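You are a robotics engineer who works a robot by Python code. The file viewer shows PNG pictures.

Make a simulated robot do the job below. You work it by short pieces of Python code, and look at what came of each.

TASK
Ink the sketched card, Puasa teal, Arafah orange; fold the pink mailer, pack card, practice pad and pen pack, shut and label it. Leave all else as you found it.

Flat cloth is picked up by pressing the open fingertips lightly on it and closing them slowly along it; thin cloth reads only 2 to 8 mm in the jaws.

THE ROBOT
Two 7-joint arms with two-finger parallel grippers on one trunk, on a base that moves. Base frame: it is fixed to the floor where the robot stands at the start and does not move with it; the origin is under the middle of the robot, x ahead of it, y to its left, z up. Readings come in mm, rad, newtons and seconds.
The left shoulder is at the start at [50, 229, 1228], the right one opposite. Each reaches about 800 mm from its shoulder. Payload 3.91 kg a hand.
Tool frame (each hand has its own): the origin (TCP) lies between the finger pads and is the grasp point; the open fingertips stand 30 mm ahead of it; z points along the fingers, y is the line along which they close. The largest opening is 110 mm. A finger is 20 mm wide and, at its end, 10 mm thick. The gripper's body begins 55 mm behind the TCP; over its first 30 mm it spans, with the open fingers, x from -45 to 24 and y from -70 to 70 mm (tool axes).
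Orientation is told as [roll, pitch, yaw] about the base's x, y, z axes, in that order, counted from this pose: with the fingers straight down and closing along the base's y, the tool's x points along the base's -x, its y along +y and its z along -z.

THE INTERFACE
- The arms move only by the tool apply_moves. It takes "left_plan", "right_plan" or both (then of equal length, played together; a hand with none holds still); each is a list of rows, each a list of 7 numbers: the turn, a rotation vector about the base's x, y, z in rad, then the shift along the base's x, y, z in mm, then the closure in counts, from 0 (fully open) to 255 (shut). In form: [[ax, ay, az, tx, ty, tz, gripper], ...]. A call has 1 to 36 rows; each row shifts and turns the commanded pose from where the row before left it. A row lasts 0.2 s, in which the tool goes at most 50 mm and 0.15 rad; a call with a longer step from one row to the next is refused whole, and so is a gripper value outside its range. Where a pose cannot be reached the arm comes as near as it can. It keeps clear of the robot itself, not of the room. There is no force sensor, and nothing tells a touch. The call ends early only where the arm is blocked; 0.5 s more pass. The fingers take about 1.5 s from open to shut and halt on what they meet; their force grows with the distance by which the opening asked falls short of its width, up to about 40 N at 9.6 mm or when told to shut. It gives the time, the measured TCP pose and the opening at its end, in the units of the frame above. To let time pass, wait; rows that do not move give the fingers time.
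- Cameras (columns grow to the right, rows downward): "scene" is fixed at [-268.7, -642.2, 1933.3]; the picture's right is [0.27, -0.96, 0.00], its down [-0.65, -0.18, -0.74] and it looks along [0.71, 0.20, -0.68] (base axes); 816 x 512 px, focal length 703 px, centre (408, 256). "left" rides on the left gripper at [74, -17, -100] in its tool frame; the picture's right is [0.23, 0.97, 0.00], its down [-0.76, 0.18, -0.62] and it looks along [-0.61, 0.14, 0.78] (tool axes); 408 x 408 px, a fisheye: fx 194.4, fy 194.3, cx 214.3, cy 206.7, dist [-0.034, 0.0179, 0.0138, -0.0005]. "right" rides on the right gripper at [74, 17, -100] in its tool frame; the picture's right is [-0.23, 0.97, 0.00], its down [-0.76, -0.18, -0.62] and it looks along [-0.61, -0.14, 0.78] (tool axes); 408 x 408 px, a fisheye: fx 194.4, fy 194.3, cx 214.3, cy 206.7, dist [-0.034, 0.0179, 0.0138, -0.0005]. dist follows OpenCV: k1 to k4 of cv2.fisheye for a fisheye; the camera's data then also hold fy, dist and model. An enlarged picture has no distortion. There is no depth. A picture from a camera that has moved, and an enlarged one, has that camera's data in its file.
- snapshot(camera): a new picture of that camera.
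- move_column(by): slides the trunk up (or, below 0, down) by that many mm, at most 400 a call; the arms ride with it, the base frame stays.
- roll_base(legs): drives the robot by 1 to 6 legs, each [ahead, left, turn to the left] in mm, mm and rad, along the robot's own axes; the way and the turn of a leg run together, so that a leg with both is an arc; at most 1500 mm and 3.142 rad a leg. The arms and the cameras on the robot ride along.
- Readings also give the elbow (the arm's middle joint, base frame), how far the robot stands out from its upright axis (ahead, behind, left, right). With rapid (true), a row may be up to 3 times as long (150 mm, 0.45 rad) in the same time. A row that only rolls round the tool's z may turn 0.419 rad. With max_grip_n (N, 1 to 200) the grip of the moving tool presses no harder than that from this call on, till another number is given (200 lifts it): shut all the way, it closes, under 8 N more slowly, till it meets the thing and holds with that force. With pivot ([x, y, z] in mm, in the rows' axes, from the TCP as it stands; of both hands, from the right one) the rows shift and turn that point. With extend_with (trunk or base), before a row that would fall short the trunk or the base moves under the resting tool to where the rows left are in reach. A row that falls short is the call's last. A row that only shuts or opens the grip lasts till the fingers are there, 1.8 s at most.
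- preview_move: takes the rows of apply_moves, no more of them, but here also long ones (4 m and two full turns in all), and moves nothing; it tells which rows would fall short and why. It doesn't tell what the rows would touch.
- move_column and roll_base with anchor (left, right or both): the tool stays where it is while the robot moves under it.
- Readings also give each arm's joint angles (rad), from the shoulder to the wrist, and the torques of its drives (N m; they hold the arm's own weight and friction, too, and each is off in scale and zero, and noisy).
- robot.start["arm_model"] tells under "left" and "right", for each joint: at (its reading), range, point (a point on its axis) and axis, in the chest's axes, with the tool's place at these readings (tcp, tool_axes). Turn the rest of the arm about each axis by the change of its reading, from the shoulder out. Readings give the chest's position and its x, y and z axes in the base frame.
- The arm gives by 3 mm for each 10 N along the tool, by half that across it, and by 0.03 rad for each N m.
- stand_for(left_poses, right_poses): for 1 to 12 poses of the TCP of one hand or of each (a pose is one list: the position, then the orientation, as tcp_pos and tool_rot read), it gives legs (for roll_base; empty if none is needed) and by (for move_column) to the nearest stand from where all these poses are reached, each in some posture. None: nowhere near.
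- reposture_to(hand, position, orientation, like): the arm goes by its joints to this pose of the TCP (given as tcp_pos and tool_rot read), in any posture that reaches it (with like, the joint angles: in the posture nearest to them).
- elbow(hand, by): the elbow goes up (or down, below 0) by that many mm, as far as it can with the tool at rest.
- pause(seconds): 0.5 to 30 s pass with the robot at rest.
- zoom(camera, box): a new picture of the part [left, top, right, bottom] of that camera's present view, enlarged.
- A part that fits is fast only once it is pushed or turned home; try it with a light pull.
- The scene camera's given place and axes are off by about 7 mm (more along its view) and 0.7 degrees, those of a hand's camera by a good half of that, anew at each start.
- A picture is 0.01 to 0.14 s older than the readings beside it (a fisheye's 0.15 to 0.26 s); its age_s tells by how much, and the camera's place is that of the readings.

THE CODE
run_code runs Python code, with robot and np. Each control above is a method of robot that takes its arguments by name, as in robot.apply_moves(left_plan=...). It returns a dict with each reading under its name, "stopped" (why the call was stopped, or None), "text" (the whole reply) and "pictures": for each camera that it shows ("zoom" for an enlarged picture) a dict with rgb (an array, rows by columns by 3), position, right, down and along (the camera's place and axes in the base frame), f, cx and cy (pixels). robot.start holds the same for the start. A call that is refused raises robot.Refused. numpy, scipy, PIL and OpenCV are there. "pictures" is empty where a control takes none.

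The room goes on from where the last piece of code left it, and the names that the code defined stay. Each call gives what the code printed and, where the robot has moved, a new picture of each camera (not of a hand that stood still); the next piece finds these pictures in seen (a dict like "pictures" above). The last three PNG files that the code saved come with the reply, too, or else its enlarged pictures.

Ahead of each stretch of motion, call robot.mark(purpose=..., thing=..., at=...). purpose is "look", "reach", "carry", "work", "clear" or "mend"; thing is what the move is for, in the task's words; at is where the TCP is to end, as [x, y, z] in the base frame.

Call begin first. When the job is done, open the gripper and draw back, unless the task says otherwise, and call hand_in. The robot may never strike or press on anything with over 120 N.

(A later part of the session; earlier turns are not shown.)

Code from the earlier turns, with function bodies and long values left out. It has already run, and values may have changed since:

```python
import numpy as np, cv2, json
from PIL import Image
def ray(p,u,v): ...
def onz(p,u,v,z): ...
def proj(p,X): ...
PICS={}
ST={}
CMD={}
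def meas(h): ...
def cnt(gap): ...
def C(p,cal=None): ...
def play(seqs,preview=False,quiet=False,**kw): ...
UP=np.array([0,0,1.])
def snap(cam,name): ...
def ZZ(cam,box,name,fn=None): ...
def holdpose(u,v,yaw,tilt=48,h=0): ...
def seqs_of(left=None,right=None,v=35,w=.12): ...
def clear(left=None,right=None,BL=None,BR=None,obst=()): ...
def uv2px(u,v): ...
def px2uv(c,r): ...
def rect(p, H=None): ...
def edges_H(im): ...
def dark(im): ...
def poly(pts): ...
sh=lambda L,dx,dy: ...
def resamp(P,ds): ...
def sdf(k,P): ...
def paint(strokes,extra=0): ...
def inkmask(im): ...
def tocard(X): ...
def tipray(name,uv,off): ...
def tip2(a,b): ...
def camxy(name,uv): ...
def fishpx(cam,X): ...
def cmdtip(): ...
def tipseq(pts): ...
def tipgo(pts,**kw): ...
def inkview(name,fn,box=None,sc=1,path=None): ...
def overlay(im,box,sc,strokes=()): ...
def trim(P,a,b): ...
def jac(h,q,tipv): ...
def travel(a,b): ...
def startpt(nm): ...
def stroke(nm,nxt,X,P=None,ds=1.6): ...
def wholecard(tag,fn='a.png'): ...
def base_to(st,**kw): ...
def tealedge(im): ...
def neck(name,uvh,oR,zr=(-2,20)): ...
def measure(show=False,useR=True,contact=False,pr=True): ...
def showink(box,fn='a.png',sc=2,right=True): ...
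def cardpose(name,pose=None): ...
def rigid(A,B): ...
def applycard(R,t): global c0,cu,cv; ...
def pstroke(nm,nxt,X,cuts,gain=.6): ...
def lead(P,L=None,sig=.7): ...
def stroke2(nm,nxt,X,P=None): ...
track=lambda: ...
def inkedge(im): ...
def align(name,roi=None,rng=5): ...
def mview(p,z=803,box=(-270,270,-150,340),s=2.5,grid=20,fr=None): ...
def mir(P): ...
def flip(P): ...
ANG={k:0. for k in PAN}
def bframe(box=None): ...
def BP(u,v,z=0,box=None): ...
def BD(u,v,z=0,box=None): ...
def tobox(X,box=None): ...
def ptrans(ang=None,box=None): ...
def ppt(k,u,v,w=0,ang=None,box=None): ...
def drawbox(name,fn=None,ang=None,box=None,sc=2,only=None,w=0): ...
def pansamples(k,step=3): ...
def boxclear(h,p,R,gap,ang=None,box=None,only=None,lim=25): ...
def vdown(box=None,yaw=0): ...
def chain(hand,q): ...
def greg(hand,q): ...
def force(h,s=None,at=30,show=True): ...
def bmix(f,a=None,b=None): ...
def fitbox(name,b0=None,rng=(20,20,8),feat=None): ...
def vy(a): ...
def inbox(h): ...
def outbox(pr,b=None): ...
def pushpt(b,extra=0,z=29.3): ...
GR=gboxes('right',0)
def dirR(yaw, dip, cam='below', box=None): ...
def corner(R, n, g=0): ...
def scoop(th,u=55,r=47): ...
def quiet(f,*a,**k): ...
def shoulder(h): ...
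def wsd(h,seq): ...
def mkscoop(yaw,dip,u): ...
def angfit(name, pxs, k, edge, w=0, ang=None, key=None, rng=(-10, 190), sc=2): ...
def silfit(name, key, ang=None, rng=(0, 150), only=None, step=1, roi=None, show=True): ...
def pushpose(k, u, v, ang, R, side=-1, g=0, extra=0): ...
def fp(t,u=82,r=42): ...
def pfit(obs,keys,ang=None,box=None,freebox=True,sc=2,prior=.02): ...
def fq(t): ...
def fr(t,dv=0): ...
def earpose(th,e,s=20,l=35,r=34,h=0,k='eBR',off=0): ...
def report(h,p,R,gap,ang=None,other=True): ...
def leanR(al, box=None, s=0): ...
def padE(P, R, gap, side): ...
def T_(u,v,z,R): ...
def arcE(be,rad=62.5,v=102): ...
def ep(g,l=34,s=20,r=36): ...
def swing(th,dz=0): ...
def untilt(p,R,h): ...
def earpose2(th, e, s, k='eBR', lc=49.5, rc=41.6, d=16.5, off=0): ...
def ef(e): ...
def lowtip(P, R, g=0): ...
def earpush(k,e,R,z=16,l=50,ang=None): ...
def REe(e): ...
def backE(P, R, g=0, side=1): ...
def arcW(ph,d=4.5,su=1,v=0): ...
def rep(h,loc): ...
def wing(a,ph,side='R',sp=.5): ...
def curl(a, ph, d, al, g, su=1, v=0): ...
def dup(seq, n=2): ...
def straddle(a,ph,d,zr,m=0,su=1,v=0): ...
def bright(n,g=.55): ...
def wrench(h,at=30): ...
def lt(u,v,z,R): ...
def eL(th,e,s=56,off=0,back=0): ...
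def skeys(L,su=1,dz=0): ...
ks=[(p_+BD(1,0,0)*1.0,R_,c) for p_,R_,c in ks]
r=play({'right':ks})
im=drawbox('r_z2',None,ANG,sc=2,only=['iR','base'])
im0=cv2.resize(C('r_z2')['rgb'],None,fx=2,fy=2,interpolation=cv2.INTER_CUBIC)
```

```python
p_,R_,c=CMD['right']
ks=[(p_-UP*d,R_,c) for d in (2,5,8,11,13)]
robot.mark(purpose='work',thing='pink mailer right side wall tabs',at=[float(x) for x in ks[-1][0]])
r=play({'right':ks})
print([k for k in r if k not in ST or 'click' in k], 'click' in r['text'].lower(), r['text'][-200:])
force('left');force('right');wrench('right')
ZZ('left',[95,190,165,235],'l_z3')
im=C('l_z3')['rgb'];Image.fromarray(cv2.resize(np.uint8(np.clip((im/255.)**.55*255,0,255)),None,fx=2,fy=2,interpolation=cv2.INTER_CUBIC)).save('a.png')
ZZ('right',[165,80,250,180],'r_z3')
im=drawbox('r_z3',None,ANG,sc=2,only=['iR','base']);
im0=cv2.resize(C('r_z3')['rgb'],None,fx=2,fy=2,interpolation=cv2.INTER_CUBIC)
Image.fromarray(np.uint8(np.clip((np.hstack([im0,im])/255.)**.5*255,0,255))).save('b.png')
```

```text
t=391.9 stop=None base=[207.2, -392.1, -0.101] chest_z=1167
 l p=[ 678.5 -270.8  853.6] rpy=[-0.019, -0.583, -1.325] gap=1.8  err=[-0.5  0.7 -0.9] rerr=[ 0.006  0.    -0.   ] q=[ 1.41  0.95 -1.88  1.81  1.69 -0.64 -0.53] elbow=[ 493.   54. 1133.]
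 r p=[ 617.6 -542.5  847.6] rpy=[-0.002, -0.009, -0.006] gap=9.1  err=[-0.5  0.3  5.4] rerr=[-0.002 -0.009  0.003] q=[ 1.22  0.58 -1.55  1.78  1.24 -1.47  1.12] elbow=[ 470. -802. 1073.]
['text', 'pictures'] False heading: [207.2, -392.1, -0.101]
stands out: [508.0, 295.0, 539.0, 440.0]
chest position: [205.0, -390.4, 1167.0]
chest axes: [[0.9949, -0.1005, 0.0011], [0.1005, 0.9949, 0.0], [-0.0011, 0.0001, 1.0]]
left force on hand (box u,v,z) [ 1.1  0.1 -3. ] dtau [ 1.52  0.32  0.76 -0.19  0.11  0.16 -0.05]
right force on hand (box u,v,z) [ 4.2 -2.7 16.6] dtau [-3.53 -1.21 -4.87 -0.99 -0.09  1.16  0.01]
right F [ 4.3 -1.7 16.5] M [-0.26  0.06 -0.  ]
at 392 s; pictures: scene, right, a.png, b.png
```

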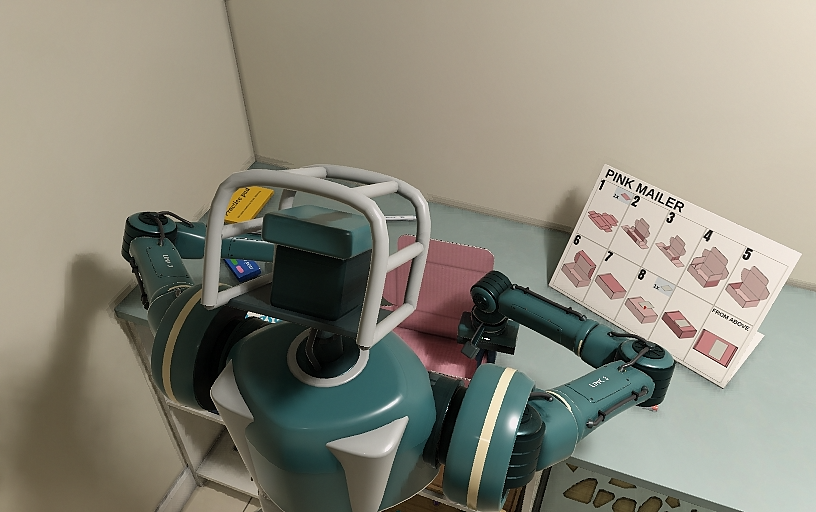

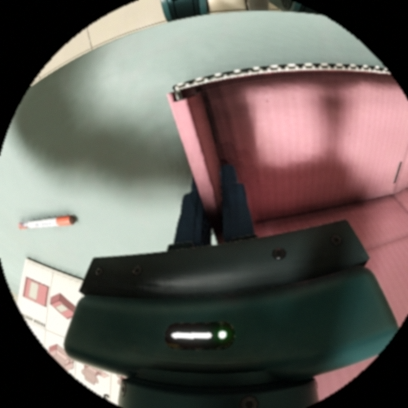

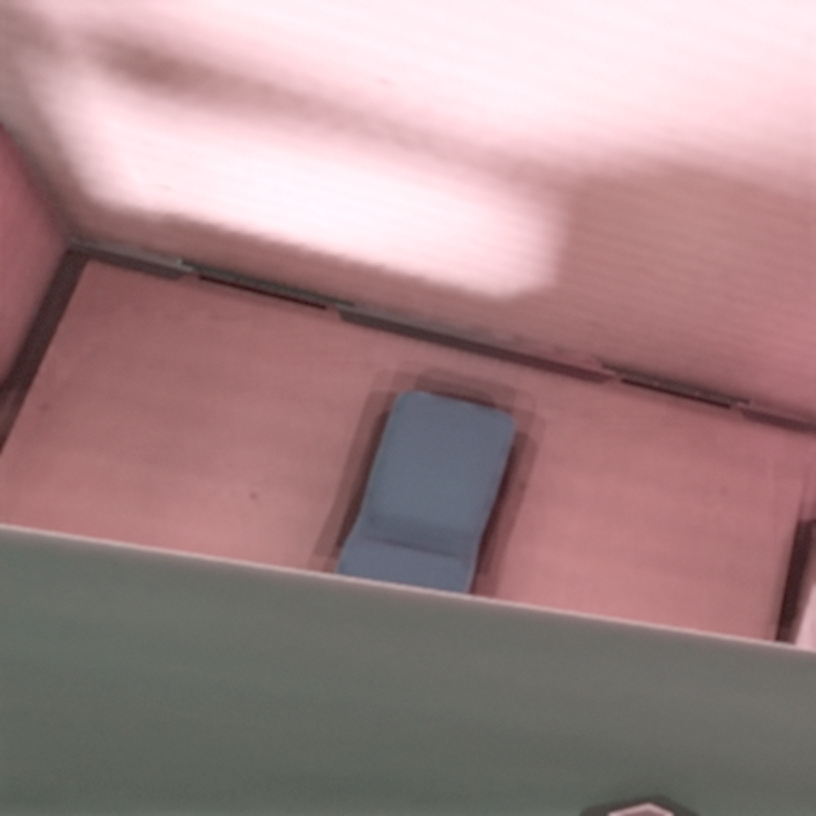

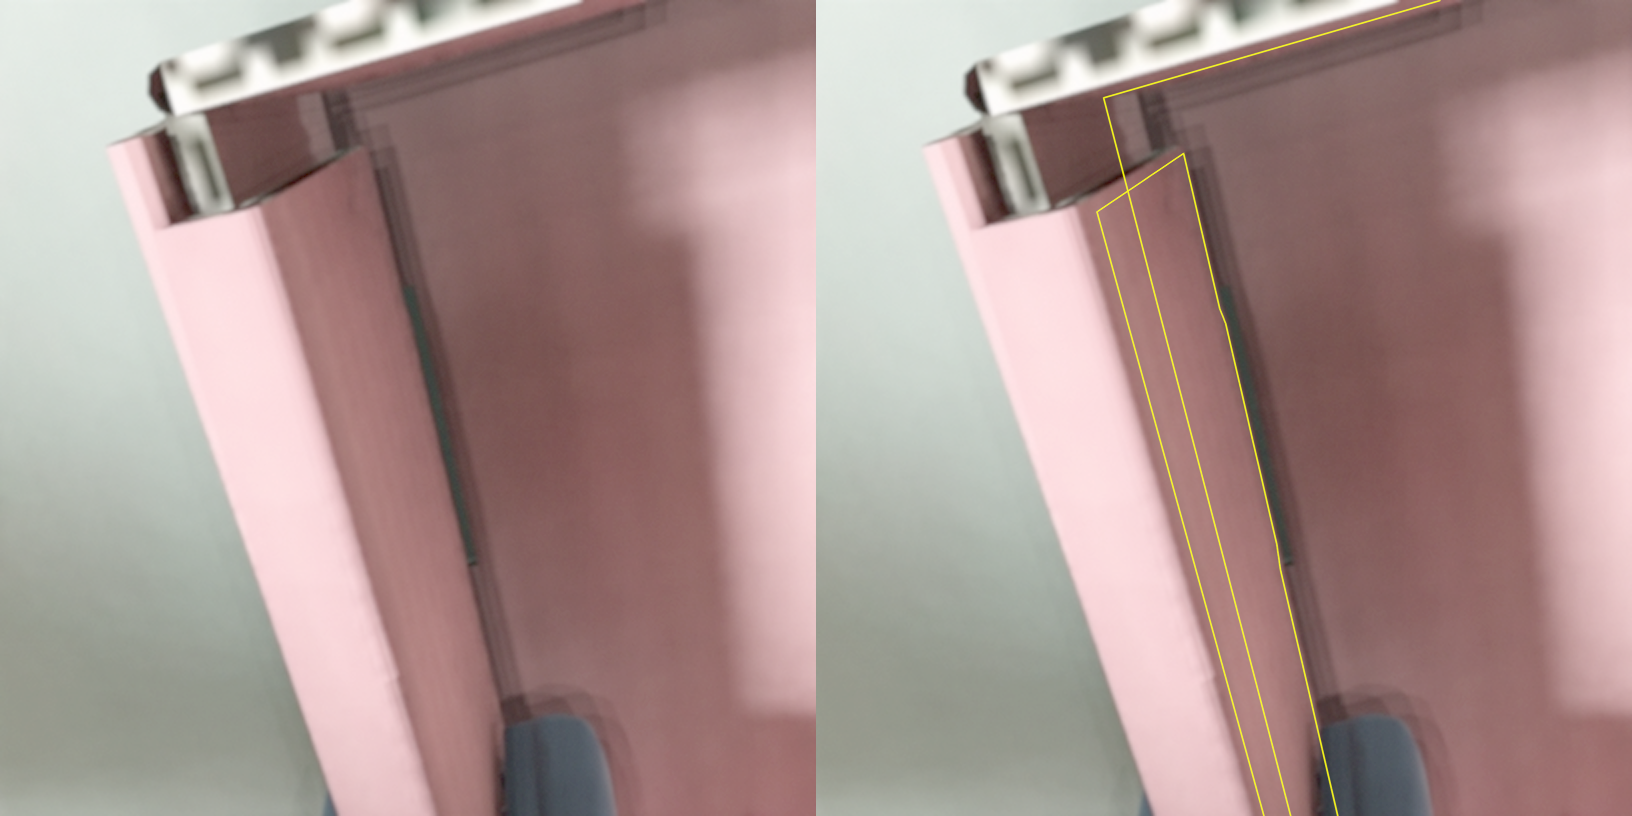

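```python
p_,R_,c=CMD['right']
ks=[(p_-UP*d-BD(1,0,0)*min(1,d/4),R_,255.) for d in (1,3,6,9,12)]
robot.mark(purpose='work',thing='pink mailer right side wall tabs',at=[float(x) for x in ks[-1][0]])
r=play({'right':ks})
print('click' in r['text'].lower(), r['text'][-120:])
force('left');force('right');wrench('right')
def gam(im,g=.55,s=2): return cv2.resize(np.uint8(np.clip((im/255.)**g*255,0,255)),None,fx=s,fy=s,interpolation=cv2.INTER_CUBIC)
ZZ('left',[95,190,165,235],'l_z4');Image.fromarray(gam(C('l_z4')['rgb'])).save('a.png')
ZZ('right',[165,80,250,180],'r_z4');Image.fromarray(gam(C('r_z4')['rgb'])).save('b.png')
```

```text
t=393.1 stop=None base=[207.2, -392.1, -0.101] chest_z=1167
 l p=[ 675.8 -271.   854.5] rpy=[-0.018, -0.581, -1.322] gap=1.8  err=[-3.2  0.5 -0. ] rerr=[0.008 0.    0.003] q=[ 1.42  0.95 -1.88  1.81  1.69 -0.64 -0.52] elbow=[ 494.   54. 1131.]
 r p=[ 617.7 -542.4  847.2] rpy=[-0.004, -0.008, -0.004] gap=8.1  err=[-0.4 -0.6 17. ] rerr=[-0.004 -0.008  0.005] q=[ 1.23  0.58 -1.57  1.78  1.25 -1.45  1.12] elbow=[ 471. -800. 1077.]
False tion: [202.1, -389.1, 1167.1]
chest axes: [[0.9949, -0.1005, 0.0029], [0.1005, 0.9949, -0.0001], [-0.0029, 0.0004, 1.0]]
left force on hand (box u,v,z) [ 0.3  0.7 -3. ] dtau [ 1.66 -0.7   0.77  0.06  0.25  0.08 -0.13]
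right force on hand (box u,v,z) [ 8.  -7.4 45. ] dtau [-10.31  -1.28 -13.32  -2.77  -0.73   2.52  -0.03]
right F [ 6.1 -1.6 44.1] M [-1.5  -0.31 -0.06]
at 393 s; pictures: scene, a.png, b.png
```

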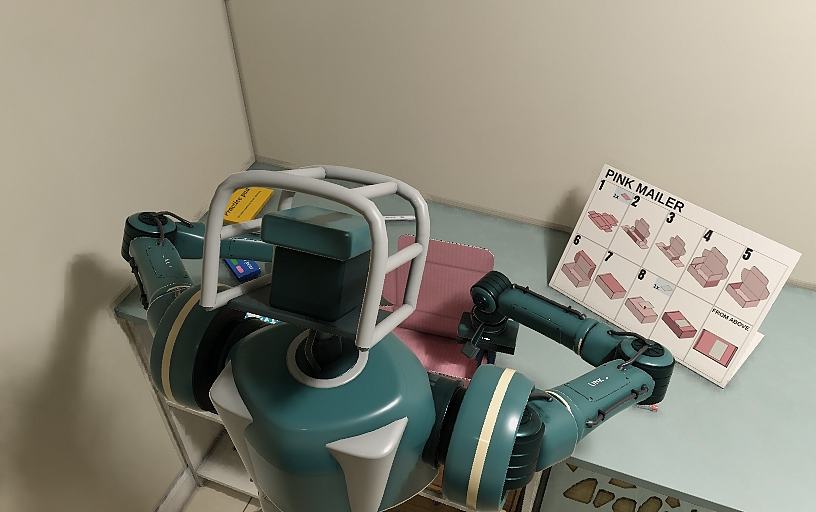

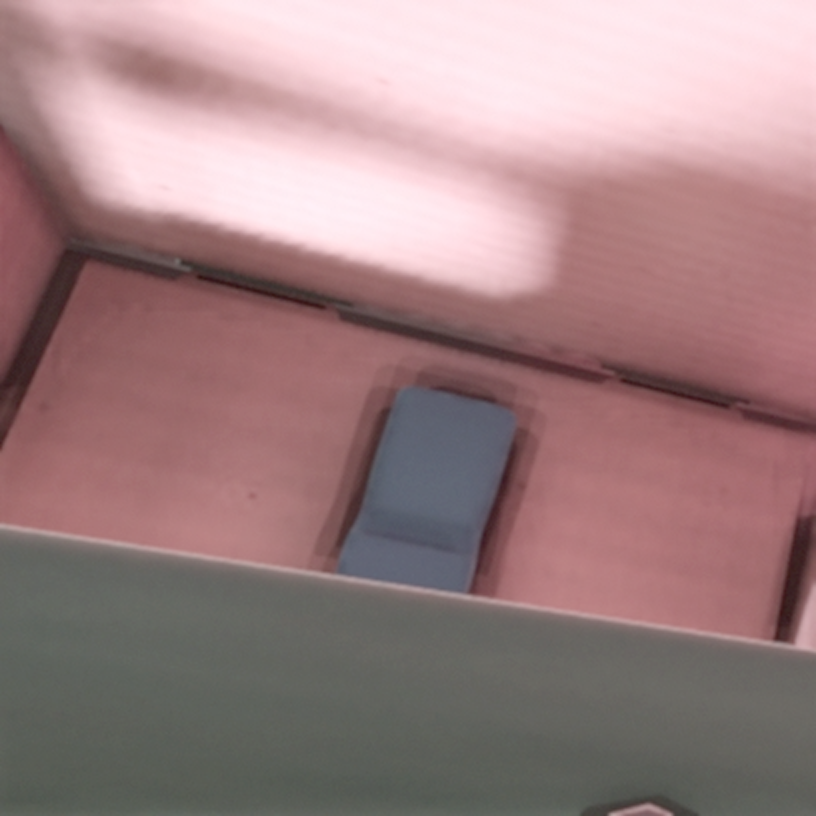

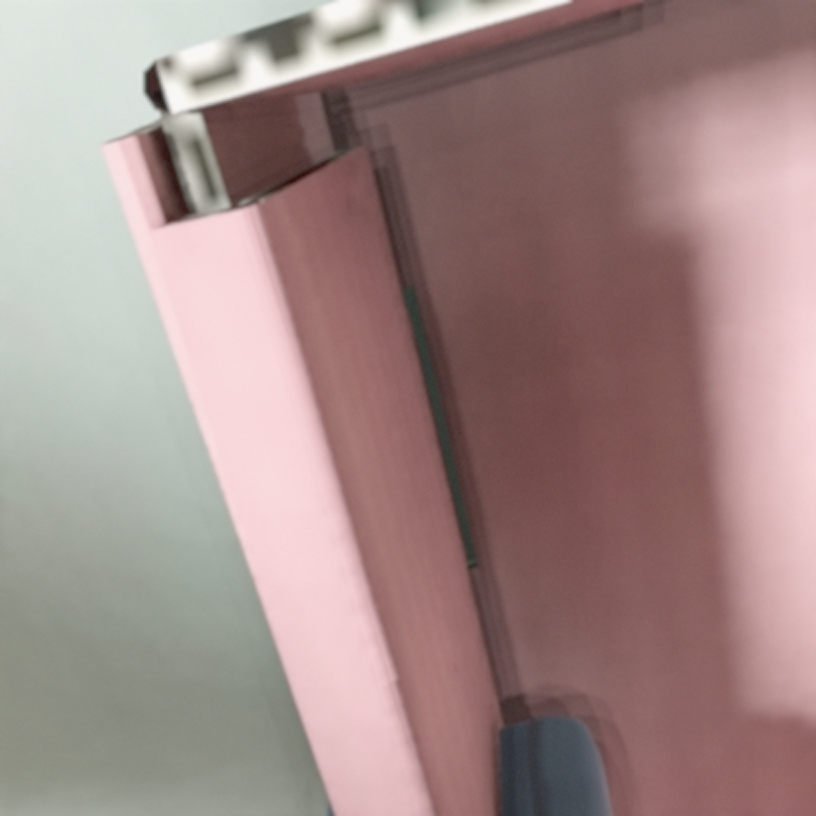

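```python
p_,R_,c=CMD['right']
ks=[(p_+UP*d,R_,cnt(6)) for d in (6,12,15)]
robot.mark(purpose='work',thing='pink mailer right side wall tabs',at=[float(x) for x in ks[-1][0]])
r=play({'right':ks})
force('left');force('right')
ZZ('left',[240,0,320,70],'l_tab');Image.fromarray(gam(C('l_tab')['rgb'],1)).save('a.png')
ZZ('left',[95,190,165,235],'l_z5')
im=gam(C('l_z5')['rgb'],.45,4)
Image.fromarray(im[420:900,100:1632]).save('b.png')
ZZ('right',[165,80,250,180],'r_z5');Image.fromarray(gam(C('r_z5')['rgb'])).save('c.png')
```

```text
t=394.6 stop=None base=[207.2, -392.1, -0.101] chest_z=1166
 l p=[ 677.9 -271.   853.9] rpy=[-0.022, -0.59, -1.323] gap=1.8  err=[-1.1  0.5 -0.6] rerr=[-0.001  0.001 -0.   ] q=[ 1.41  0.96 -1.87  1.81  1.7  -0.64 -0.53] elbow=[ 494.   52. 1133.]
 r p=[ 616.8 -542.8  842.7] rpy=[-0.003, 0.002, -0.01] gap=8.7  err=[-1.3 -1.  -2.5] rerr=[-0.003  0.002 -0.001] q=[ 1.23  0.58 -1.57  1.78  1.25 -1.46  1.13] elbow=[ 472. -801. 1075.]
left force on hand (box u,v,z) [ 0.6 -1.3 -1. ] dtau [ 0.66  0.56  0.58 -0.85  0.01  0.23 -0.12]
right force on hand (box u,v,z) [ 1.2  0.5 -4.8] dtau [ 2.05 -0.82  1.31  0.58  0.28  0.2  -0.09]
at 395 s; pictures: scene, right, a.png, b.png, c.png
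```

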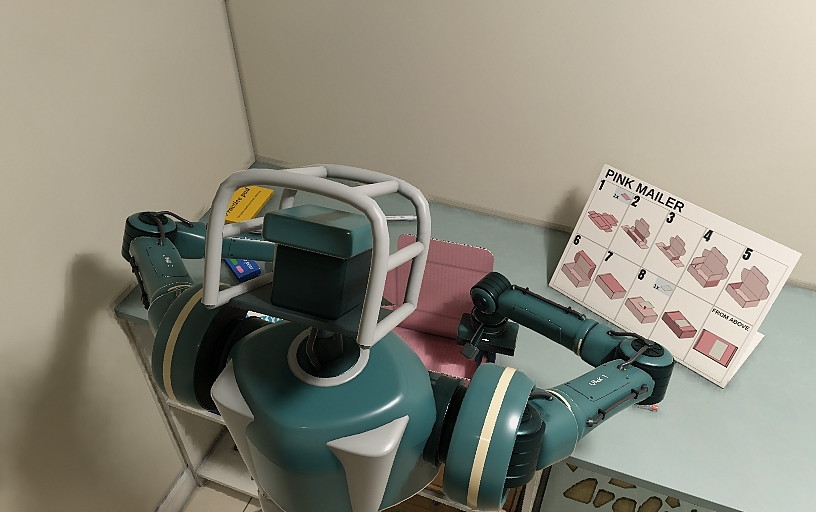

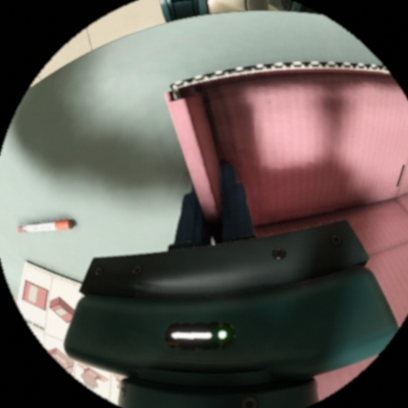

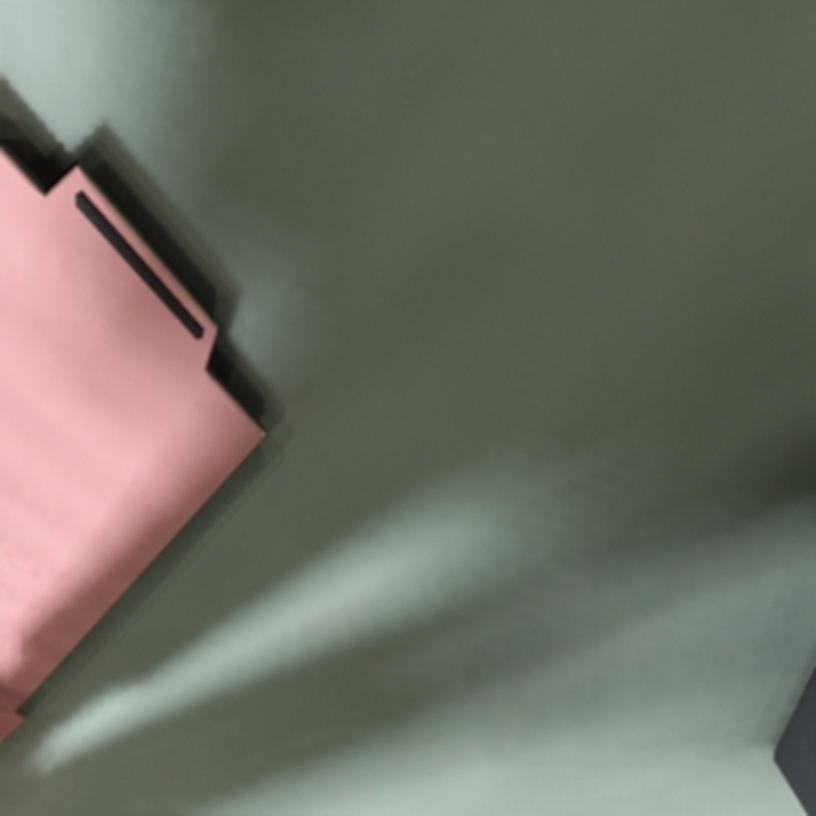

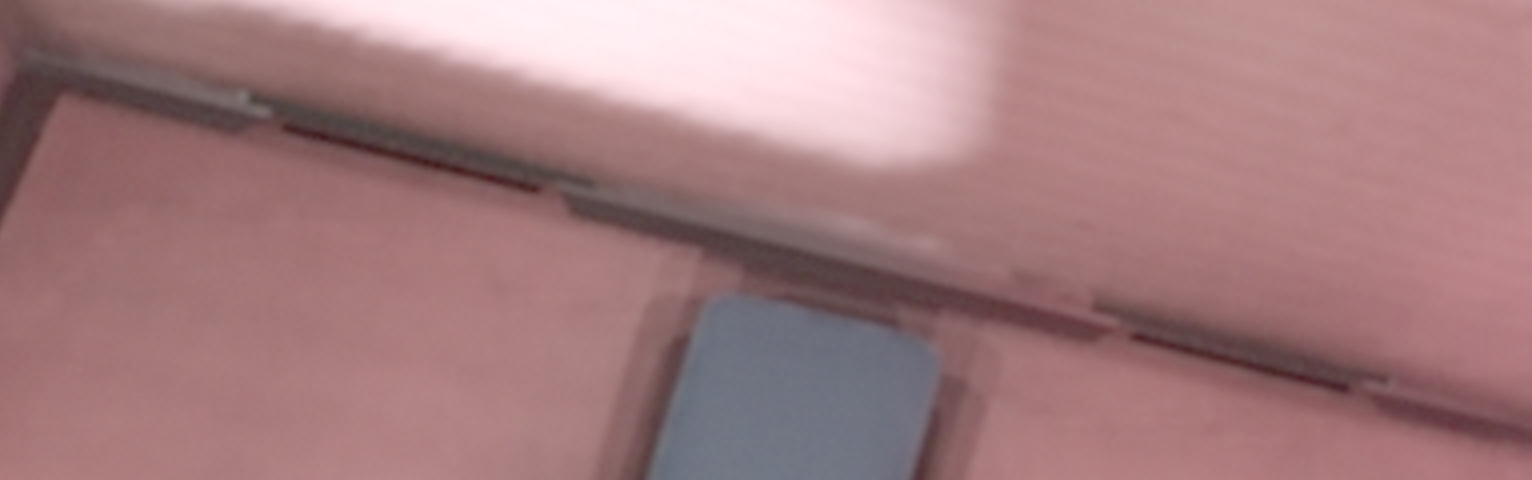

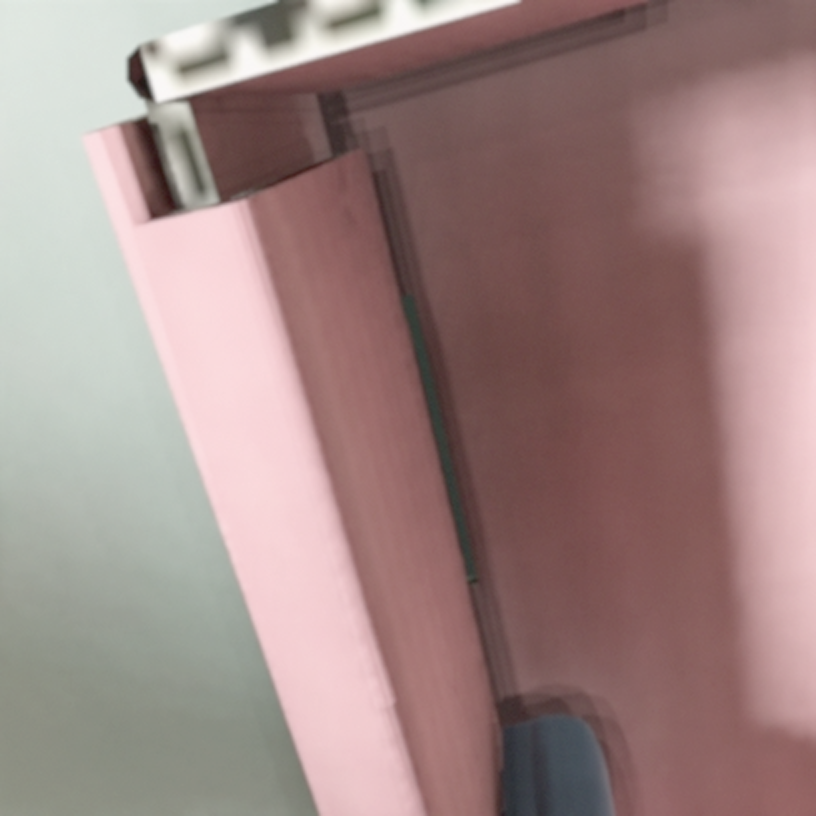

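```python
p=C('l_tab')
for n,(a,b) in dict(tip1=(78,165),tip2=(217,327),root1=(45,193),root2=(207,370),corner=(265,435),bar1o=(82,191),bar1i=(75,203),bar2o=(204,329),bar2i=(197,340),strip=(20,712)).items():
    print(n,np.round(tobox(onz(p,a/2,b/2,803)),1))
p=C('l_z5')
def onu(p,a,b,u):
    o,d=ray(p,a,b);o_=tobox(o);d_=tobox(o+d)-o_;t=(u-o_[0])/d_[0];return o_+t*d_
for n,(a,b) in dict(slot_near1=(255,97),slot_near2=(595,182),slotb1=(1097,302),slotb2=(1390,380),bar1=(285,127),bar2=(540,189),barb1=(1130,336),barb2=(1355,387),wallbot1=(60,95),wallbot2=(235,133),wallbot3=(572,213),wallbot4=(1100,341),wallbot5=(1382,409),earbot=(700,232)).items():
    a,b=(a+100)/4,(b+420)/4
    print(n,'floor',np.round(tobox(onz(p,a,b,803)),1),'u=103',np.round(onu(p,a,b,103),1))
print(np.round(tobox(p['position'])))
```

```text
tip1 [-248.8   25.1    3. ]
tip2 [-248.7   48.9    3. ]
root1 [-245.9   23.     3. ]
root2 [-245.8   51.4    3. ]
corner [-245.6   65.1    3. ]
bar1o [-247.9   26.6    3. ]
bar1i [-247.    26.4    3. ]
bar2o [-247.8   47.7    3. ]
bar2i [-246.8   47.7    3. ]
strip [-178.2   69.3    3. ]
slot_near1 floor [106.4 -54.3   3. ] u=103 [103.  -53.7   3.8]
slot_near2 floor [107.  -25.3   3. ] u=103 [103.  -24.9   4. ]
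slotb1 floor [105.6  21.    3. ] u=103 [103.   20.9   3.6]
slotb2 floor [108.1  50.5   3. ] u=103 [103.   50.    4.2]
bar1 floor [115.1 -52.8   3. ] u=103 [103.  -50.6   5.9]
bar2 floor [115.  -30.6   3. ] u=103 [103.  -29.1   5.9]
barb1 floor [116.4  25.1   3. ] u=103 [103.   24.8   6.2]
barb2 floor [114.8  47.9   3. ] u=103 [103.   46.9   5.8]
wallbot1 floor [124.1 -72.9   3. ] u=103 [103.  -68.1   8. ]
wallbot2 floor [122.3 -57.8   3. ] u=103 [103.  -54.2   7.6]
wallbot3 floor [121.7 -28.    3. ] u=103 [103.  -25.9   7.4]
wallbot4 floor [121.7  22.6   3. ] u=103 [103.   22.2   7.4]
wallbot5 floor [121.6  51.8   3. ] u=103 [103.   50.    7.4]
earbot floor [116.7 -16.1   3. ] u=103 [103.  -15.    6.3]
[-263.   15.   94.]
at 395 s; pictures: none, as the robot has not moved
```

```python
print(GR)
snap('right','r_e6');p=C('r_e6');pT,RT=meas('right')
for n,(a,b) in dict(l=(188,517),m=(430,493),r=(693,441),l2=(160,583),r2=(738,516),m2=(440,570)).items():
    o,d=ray(p,a/2,b/2);o=RT.T@(o-pT);d=RT.T@d
    print(n,[np.round(o+d*(x-o[0])/d[0],1) for x in (24,20,15)], 'z=-55',np.round(o+d*(-55-o[2])/d[2],1))
ZZ('scene',[440,280,540,380],'s_g');Image.fromarray(gam(C('s_g')['rgb'],.55,2)).save('a.png')
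snap('left','l_e6')
print(np.round(proj(C('l_e6'),np.array([pT,pT+UP*60]))))
print([k for k in PICS.keys()][-140:])
```

```text
[((-10, 0.0, 7), (10, 10.0, 30)), ((-10, 0.0, -42), (10, 16.0, 7)), ((-13, 0.0, -55), (13, 18.0, -42)), ((-10, -10.0, 7), (10, -0.0, 30)), ((-10, -16.0, -42), (10, -0.0, 7)), ((-13, -18.0, -55), (13, -0.0, -42)), ((-24, -62, -72), (24, 62, -55)), ((-45, -62, -108), (32, 62, -72)), ((-45, -45, -230), (45, 45, -108)), ((58, -3, -130), (102, 37, -88)), ((30, 5, -128), (60, 29, -108))]
l [array([ 24. , -52.2, -58.7]), array([ 20. , -57.7, -55.3]), array([ 15. , -64.4, -51.1])] z=-55 [ 19.7 -58.1 -55. ]
m [array([ 24. ,   4.6, -58.6]), array([ 20. ,   3.7, -55.2]), array([ 15. ,   2.5, -51. ])] z=-55 [ 19.8   3.6 -55. ]
r [array([ 24. ,  54. , -58.6]), array([ 20. ,  56.9, -55.2]), array([ 15. ,  60.6, -51. ])] z=-55 [ 19.8  57.1 -55. ]
l2 [array([ 24. , -52.2, -76.4]), array([ 20. , -57.7, -74.5]), array([ 15. , -64.5, -72. ])] z=-55 [ -19.5 -111.2  -55. ]
r2 [array([ 24. ,  54. , -76.2]), array([ 20. ,  57. , -74.2]), array([ 15. ,  60.7, -71.7])] z=-55 [-18.4  85.6 -55. ]
m2 [array([ 24. ,   6.1, -73.9]), array([ 20. ,   5.3, -71.7]), array([ 15. ,   4.3, -69. ])] z=-55 [-10.8  -0.9 -55. ]
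[[128. 225.]
 [121. 257.]]
['l12', 'r15', 'r15b', 'r16', 'r17', 'l13', 'r18', 'r19', 'r20', 'r20b', 'r21', 'r22', 'l14', 'r23', 'l15', 'l16', 'r24', 'l17', 'r25', 'l18', 'l18b', '_c', 't3', 't4', 't5', 'ref', '_r', 'o1', 'o2', 'o3', 's_now', 'l_now', 's_sheet2', 's_d1', 'l_d1', 'l_d2', 'l_d3', 's_d3', 'r_p0', 'l_d4', 'r_p1', 'l_d5', 'r_p2', 's_d5', 'l_d6', 'r_p3', 'r_f0', 'l_f1', 'r_f1', 'l_f2', 'r_f2', 'z1', 'l_f3', 'r_f3', 'l_f4', 'r_f4', 's_f4', 'l_f5', 'r_f5', 'l_f6', 'r_f6', 'l_f7', 'r_f7', 'l_f8', 's_f8', 'l_f9', 'r_f9', 'l_f10', 'r_f10', 'l_f11', 'r_f11', 'r_b0', 'l_b0', 'r_b1', 'l_b1', 'z2', 'r_b2', 'l_b2', 'r_b3', 'l_b3', 'r_b4', 'l_b4', 's_b4', 'r_b5', 'l_b5', 's_b5', 'r_b6', 'l_b6', 's_b6', 'r_b7', 'l_b7', 's_b7', 'r_b8', 'l_b8', 's_b8', 'r_b9', 'l_b9', 's_b9', 'r_e1', 'l_e1', 'r_w0', 'l_w0', 'r_w1', 'l_w1', 'r_w2', 'l_w2', 'r_w3', 'l_w3', 's_w3', 'r_w4', 'l_w4', 's_w4', 'z3', 'z4', 'r_w5', 'l_w5', 'r_now', 's_z', 'r_z', 'l_z', 'l_e2', 'r_e2', 'l_e3', 'r_e3', 'l_e4', 'r_e4', 'l_e5', 'r_e5', 'l_z2', 'r_z2', 'l_z3', 'r_z3', 'l_z4', 'r_z4', 'l_tab', 'l_z5', 'r_z5', 'r_e6', 's_g', 'l_e6']
at 395 s; pictures: a.png
```

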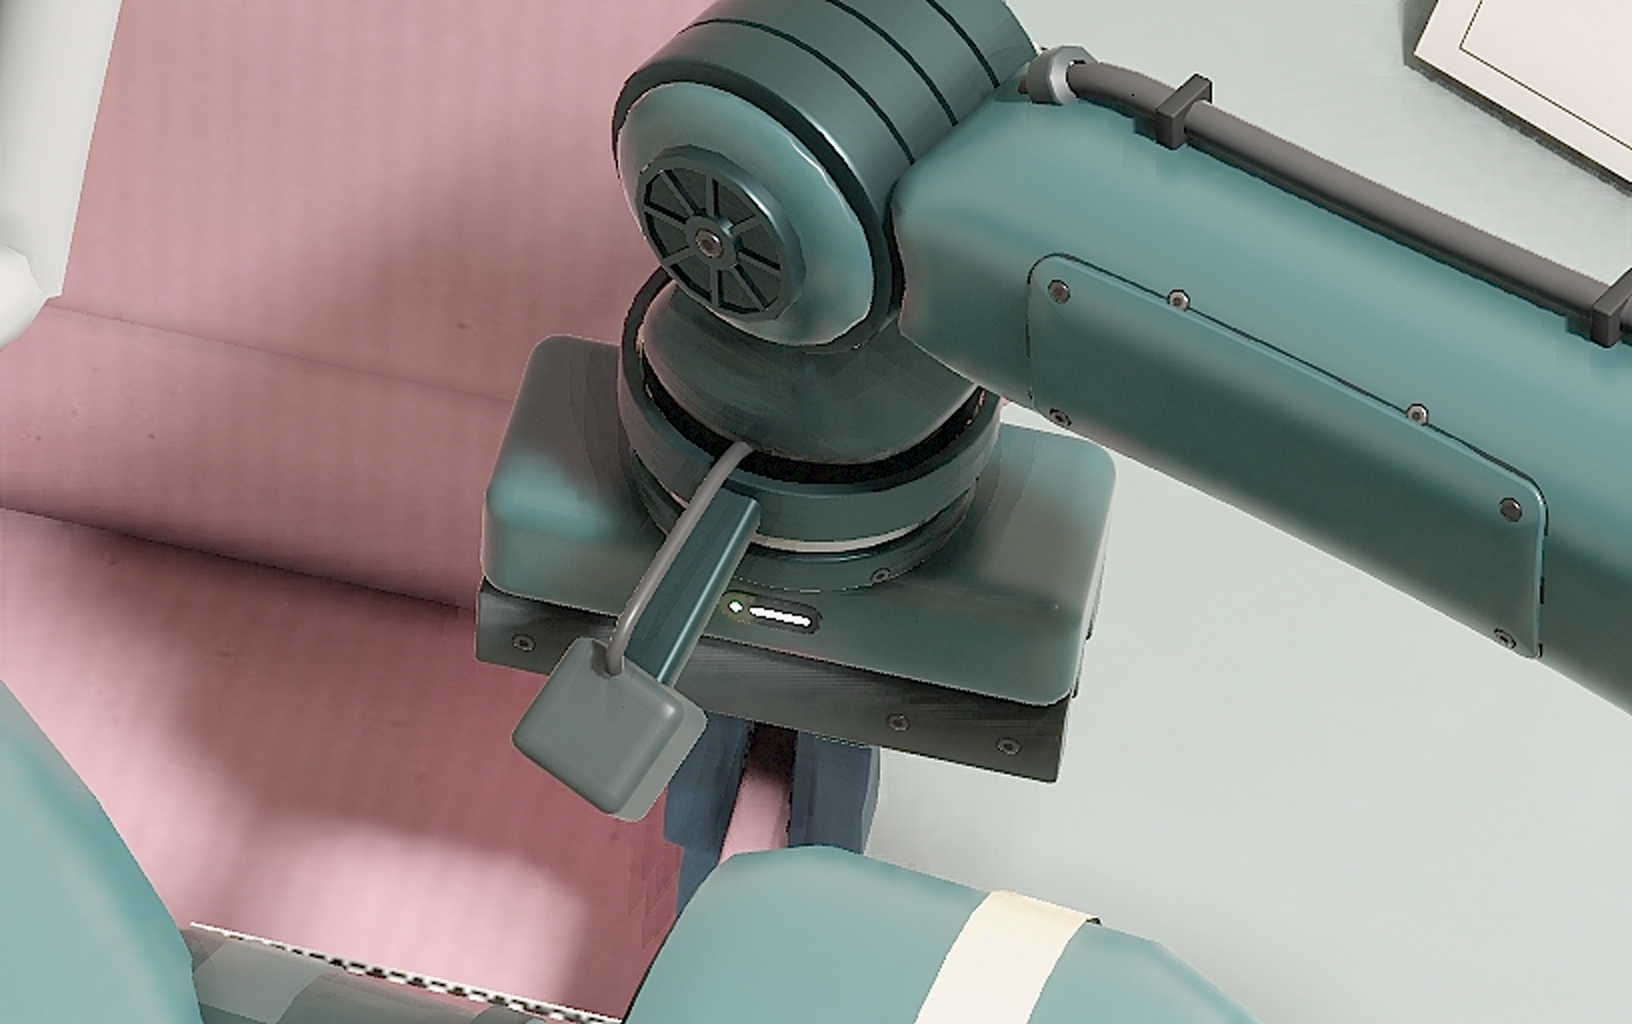

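```python
pA=BP(107.7,0,43.0)
def tiltkeys(pA,su=1):
    ks=[]
    for b in (3,9,16,23,30,35,38):
        ks.append((pA+BD(0,1,0)*4*b/38,leanR(0,s=-b),cnt(6)))
    return ks
ks=tiltkeys(pA)
print(np.round(ks[-1][1][:,2],2))
ks2=[(ks[-1][0]-UP*d,ks[-1][1],cnt(6)) for d in (2,5,8,11,13)]
for k in (ks[3],ks[-1],ks2[1]): print(report('right',k[0],k[1],9.5), np.round(tobox(k[0]+k[1]@np.array([20,0,-55])),1))
r=play({'right':ks+ks2},preview=True)
```

```text
[ 0.62 -0.01 -0.79]
{'z': 11, 'sheet': 269, 'pen': 149, 'disp': 353, 'oth': 198, 'ws': 355, 'box': {'base': 8.5, 'eFR': 3.0, 'eBR': 3.0, 'oR': 0.2, 'sR': 1.3, 'iR': -0.2}} [107.7 -37.5  85.8]
{'z': 13, 'sheet': 263, 'pen': 147, 'disp': 359, 'oth': 198, 'ws': 332, 'box': {'base': 10.2, 'eFR': 3.0, 'eBR': 3.0, 'oR': 0.2, 'sR': 1.3, 'iR': -0.2}} [107.7 -45.6  74. ]
{'z': 8, 'sheet': 262, 'pen': 145, 'disp': 359, 'oth': 198, 'ws': 335, 'box': {'base': 5.2, 'front': 11.5, 'eFR': 3.0, 'eBR': 3.0, 'oR': -0.1, 'sR': -1.4, 'iR': -0.4}} [107.7 -45.6  69. ]
12 rows; every row is in reach
at 395 s; pictures: scene
```

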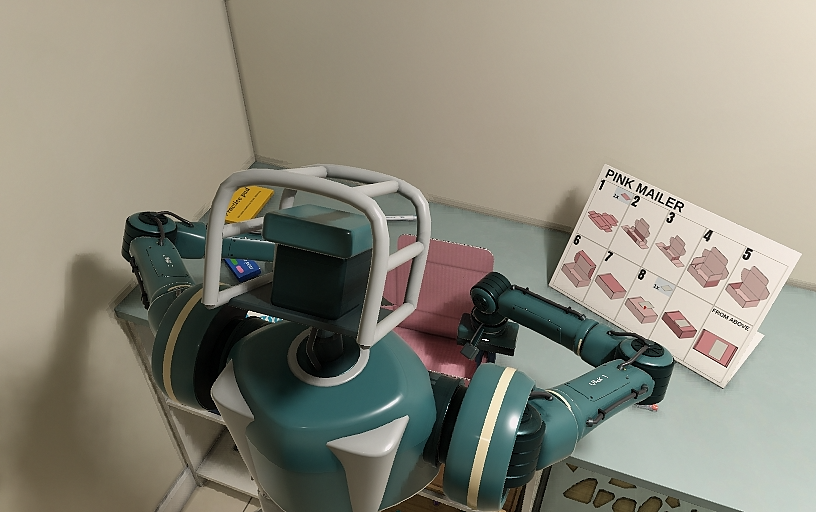

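```python
robot.mark(purpose='work',thing='pink mailer right side wall tabs',at=[float(x) for x in ks2[-1][0]])
r=play({'right':[(pA,leanR(0),cnt(6))]+ks},max_grip_n=5)
force('left');force('right')
snap('left','l_e7');snap('right','r_e7')
drawbox('l_e7','b.png',ANG);drawbox('r_e7','c.png',ANG)
ZZ('left',[95,190,165,235],'l_z6')
im=gam(C('l_z6')['rgb'],.45,4)
Image.fromarray(im[420:900,100:1632]).save('a.png')
```

```text
t=396.6 stop=None base=[207.2, -392.1, -0.101] chest_z=1169
 l p=[ 678.8 -270.1  854.6] rpy=[-0.017, -0.588, -1.32] gap=1.9  err=[-0.2  1.4  0.1] rerr=[ 0.002 -0.002  0.006] q=[ 1.41  0.96 -1.88  1.81  1.69 -0.64 -0.52] elbow=[ 495.   55. 1129.]
 r p=[ 620.1 -541.8  842.5] rpy=[0.008, -0.659, -0.008] gap=9.7  err=[-2.   0.2 -0.5] rerr=[0.006 0.004 0.006] q=[ 1.11  0.7  -1.71  2.12  0.36 -1.32  1.55] elbow=[ 435. -827. 1054.]
left force on hand (box u,v,z) [-2.1  1.9 -1.4] dtau [ 0.42 -1.72  0.4   1.22  0.42  0.06 -0.1 ]
right force on hand (box u,v,z) [ 2.4 -2.2 -2.4] dtau [ 1.84 -1.41  1.66  0.43 -0.62  0.55  0.19]
at 397 s; pictures: scene, right, b.png, c.png, a.png
```

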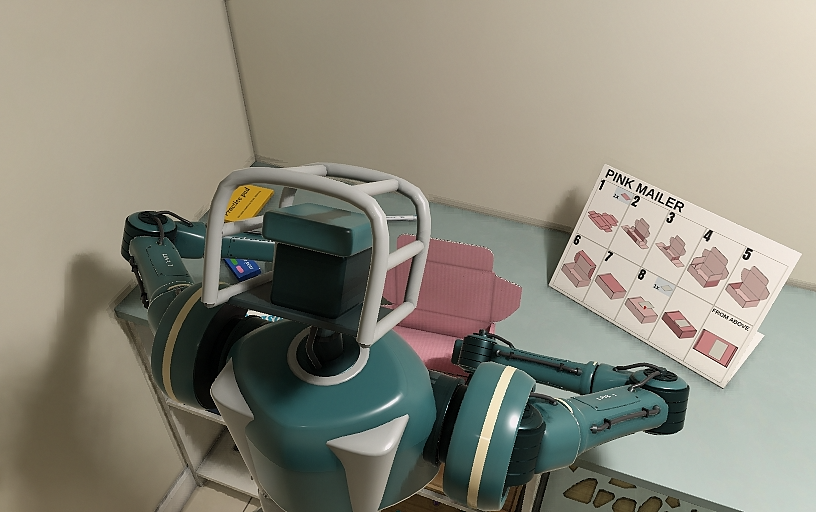

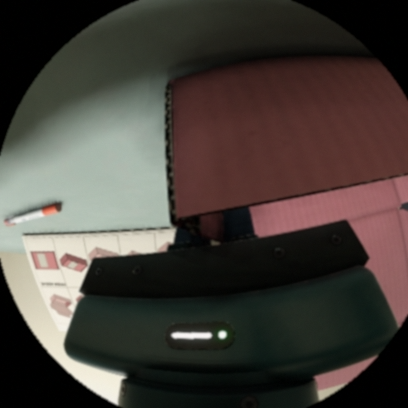

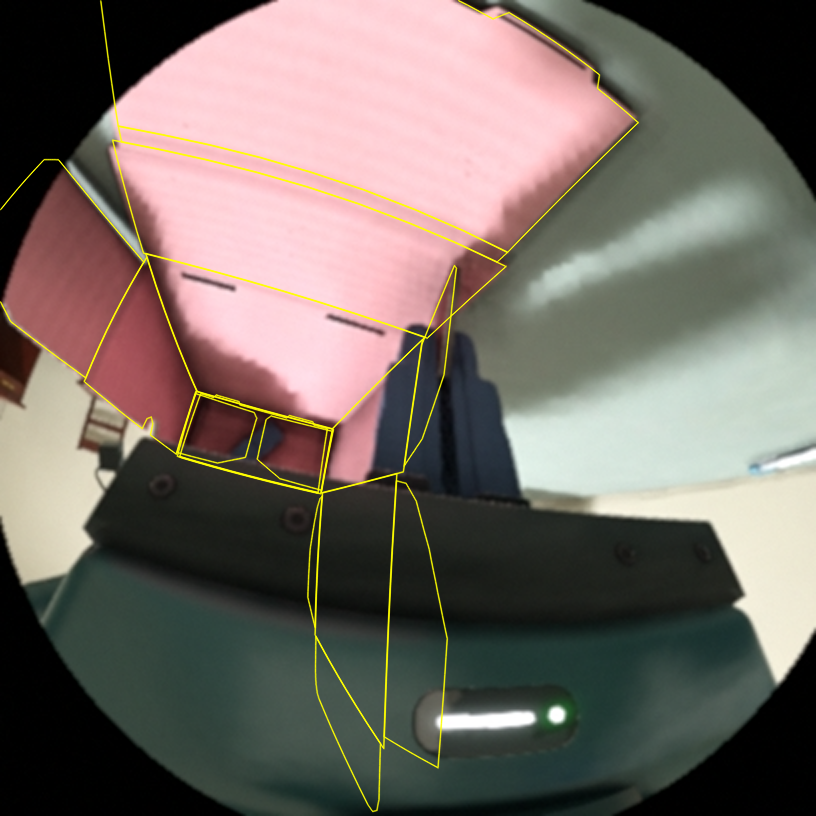

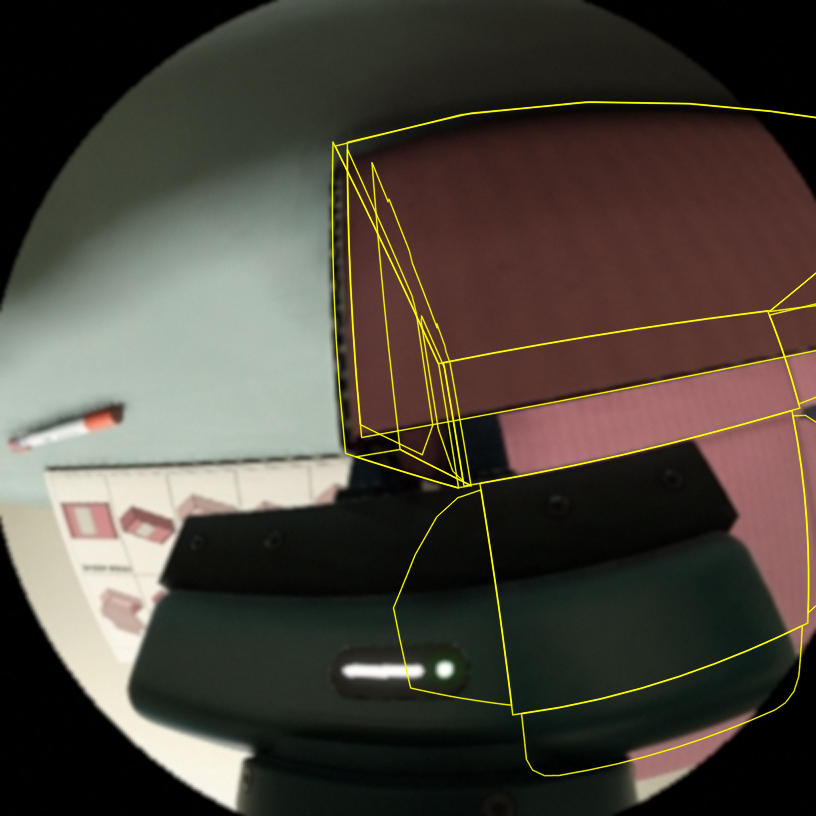

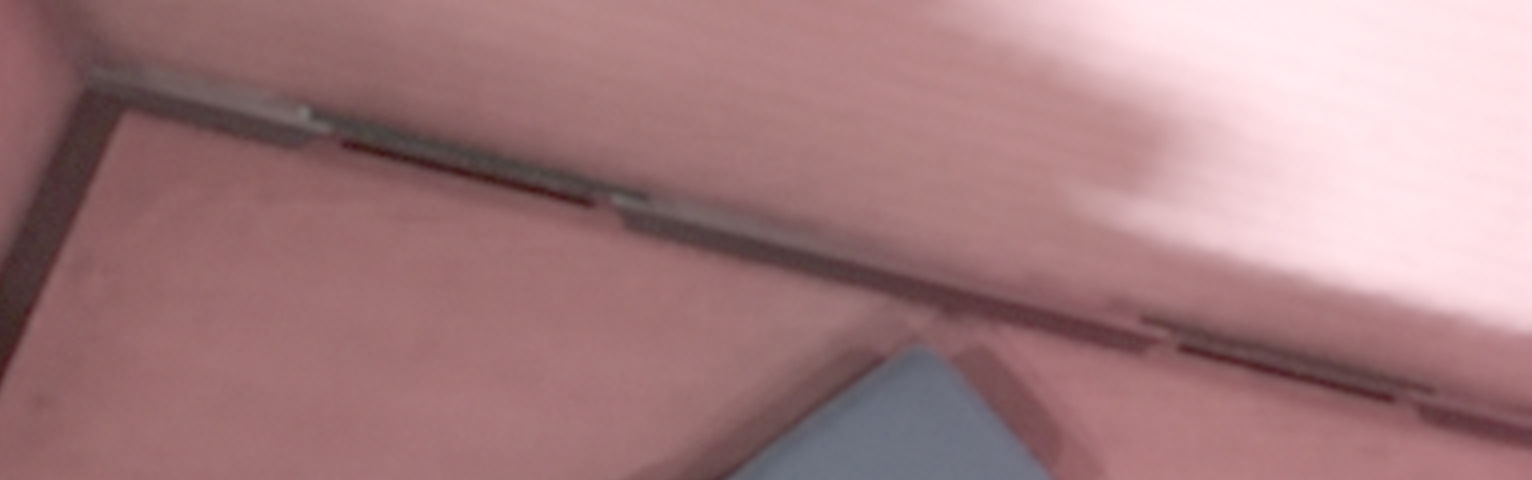

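```python
r=play({'right':ks2})
print('click' in r['text'].lower(), r['text'][-100:])
force('left');force('right');wrench('right')
ZZ('left',[95,190,165,235],'l_z7')
im=gam(C('l_z7')['rgb'],.45,4)
Image.fromarray(im[420:900,100:1632]).save('a.png')
pT,RT=meas('right');print(np.round(tobox(pT+RT@np.array([20,0,-55])),1))
```

```text
t=397.8 stop=None base=[207.1, -392.1, -0.101] chest_z=1169
 l p=[ 678.8 -270.3  852.9] rpy=[-0.018, -0.587, -1.318] gap=1.9  err=[-0.2  1.2 -1.6] rerr=[ 0.003 -0.001  0.007] q=[ 1.41  0.96 -1.88  1.8   1.69 -0.64 -0.52] elbow=[ 492.   54. 1134.]
 r p=[ 620.5 -542.6  840.4] rpy=[0.01, -0.66, -0.014] gap=10.0  err=[-1.6 -0.6 10.4] rerr=[0.008 0.003 0.001] q=[ 1.09  0.7  -1.71  2.11  0.35 -1.32  1.55] elbow=[ 432. -826. 1051.]
False , 1169.4]
chest axes: [[0.9949, -0.1004, 0.0017], [0.1004, 0.9949, -0.0002], [-0.0017, 0.0003, 1.0]]
left force on hand (box u,v,z) [-3.   1.9 -2.3] dtau [ 0.4  -1.76  0.99  1.54  0.58  0.31 -0.25]
right force on hand (box u,v,z) [ 7.2 -5.1 20.5] dtau [-3.95 -2.17 -6.36 -2.01  1.85  1.59  0.12]
right F [ 5.6 -4.2 20.6] M [-0.24 -0.35 -0.19]
[108.6 -47.1  71.6]
at 398 s; pictures: scene, right, a.png
```

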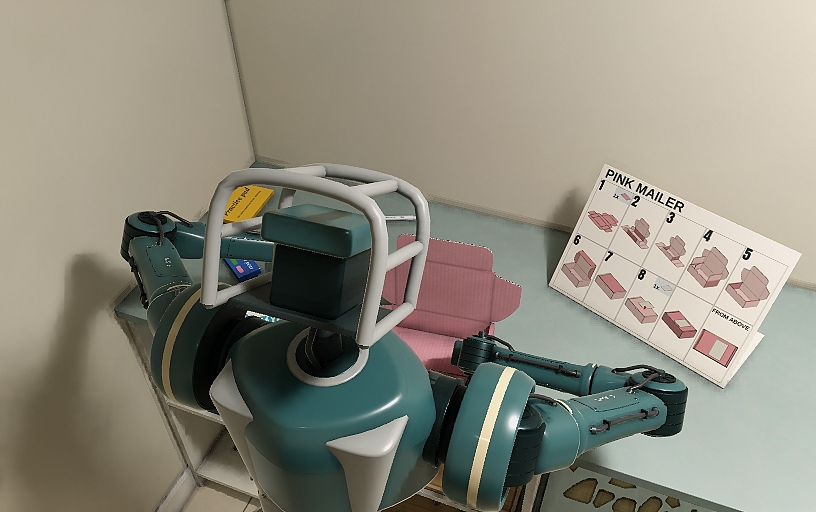

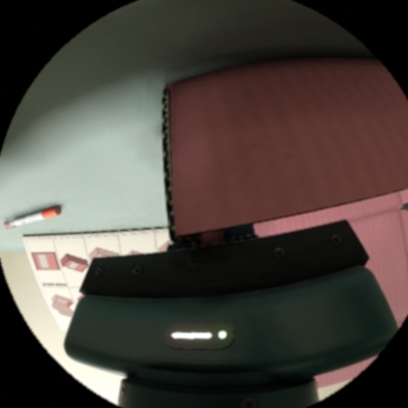

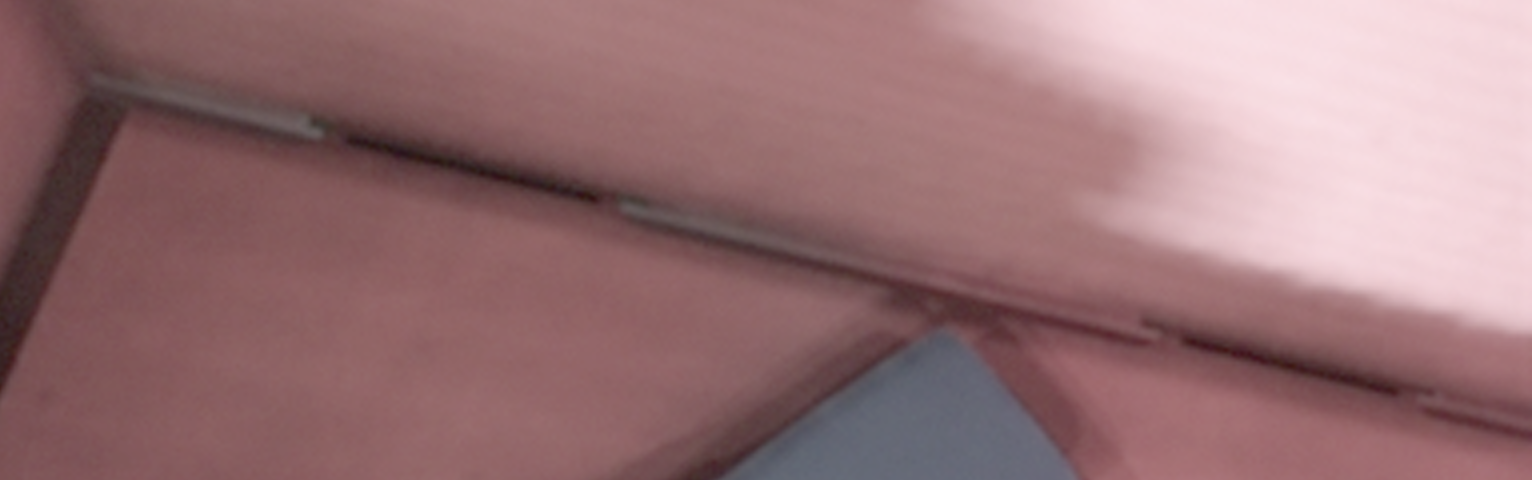

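```python
p_,R_,c=CMD['right']
ks3=[(p_-UP*d,R_,cnt(5)) for d in (1,3,5.5,8)]
r=play({'right':ks3},max_grip_n=12)
print('click' in r['text'].lower(), r['text'][-100:])
force('left');force('right');wrench('right')
ZZ('left',[95,190,165,235],'l_z8')
im=gam(C('l_z8')['rgb'],.45,4)
Image.fromarray(im[420:900,100:1632]).save('a.png')
pT,RT=meas('right');print(np.round(tobox(pT+RT@np.array([20,0,-55])),1))
```

```text
t=399.4 stop=None base=[207.1, -392.1, -0.101] chest_z=1169
 l p=[ 678.4 -270.1  853.2] rpy=[-0.017, -0.584, -1.317] gap=1.9  err=[-0.6  1.4 -1.3] rerr=[ 0.006 -0.001  0.009] q=[ 1.41  0.96 -1.88  1.8   1.69 -0.64 -0.52] elbow=[ 493.   55. 1130.]
 r p=[ 620.3 -542.   838.1] rpy=[0.005, -0.659, 0.0] gap=10.0  err=[-1.8  0.  16.1] rerr=[0.004 0.004 0.012] q=[ 1.09  0.7  -1.71  2.1   0.35 -1.31  1.54] elbow=[ 434. -827. 1050.]
False , 1169.1]
chest axes: [[0.9949, -0.1005, 0.0025], [0.1005, 0.9949, -0.0003], [-0.0025, 0.0006, 1.0]]
left force on hand (box u,v,z) [-3.1  1.4 -1.7] dtau [ 1.13 -2.44  0.65  1.33  0.47  0.25 -0.16]
right force on hand (box u,v,z) [ 8.7 -5.6 33.2] dtau [ -7.78  -1.57 -11.08  -3.38   3.38   1.95   0.11]
right F [ 4.1 -3.5 32.9] M [-0.45 -0.91 -0.67]
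[108.4 -47.2  69.3]
at 399 s; pictures: scene, a.png
```

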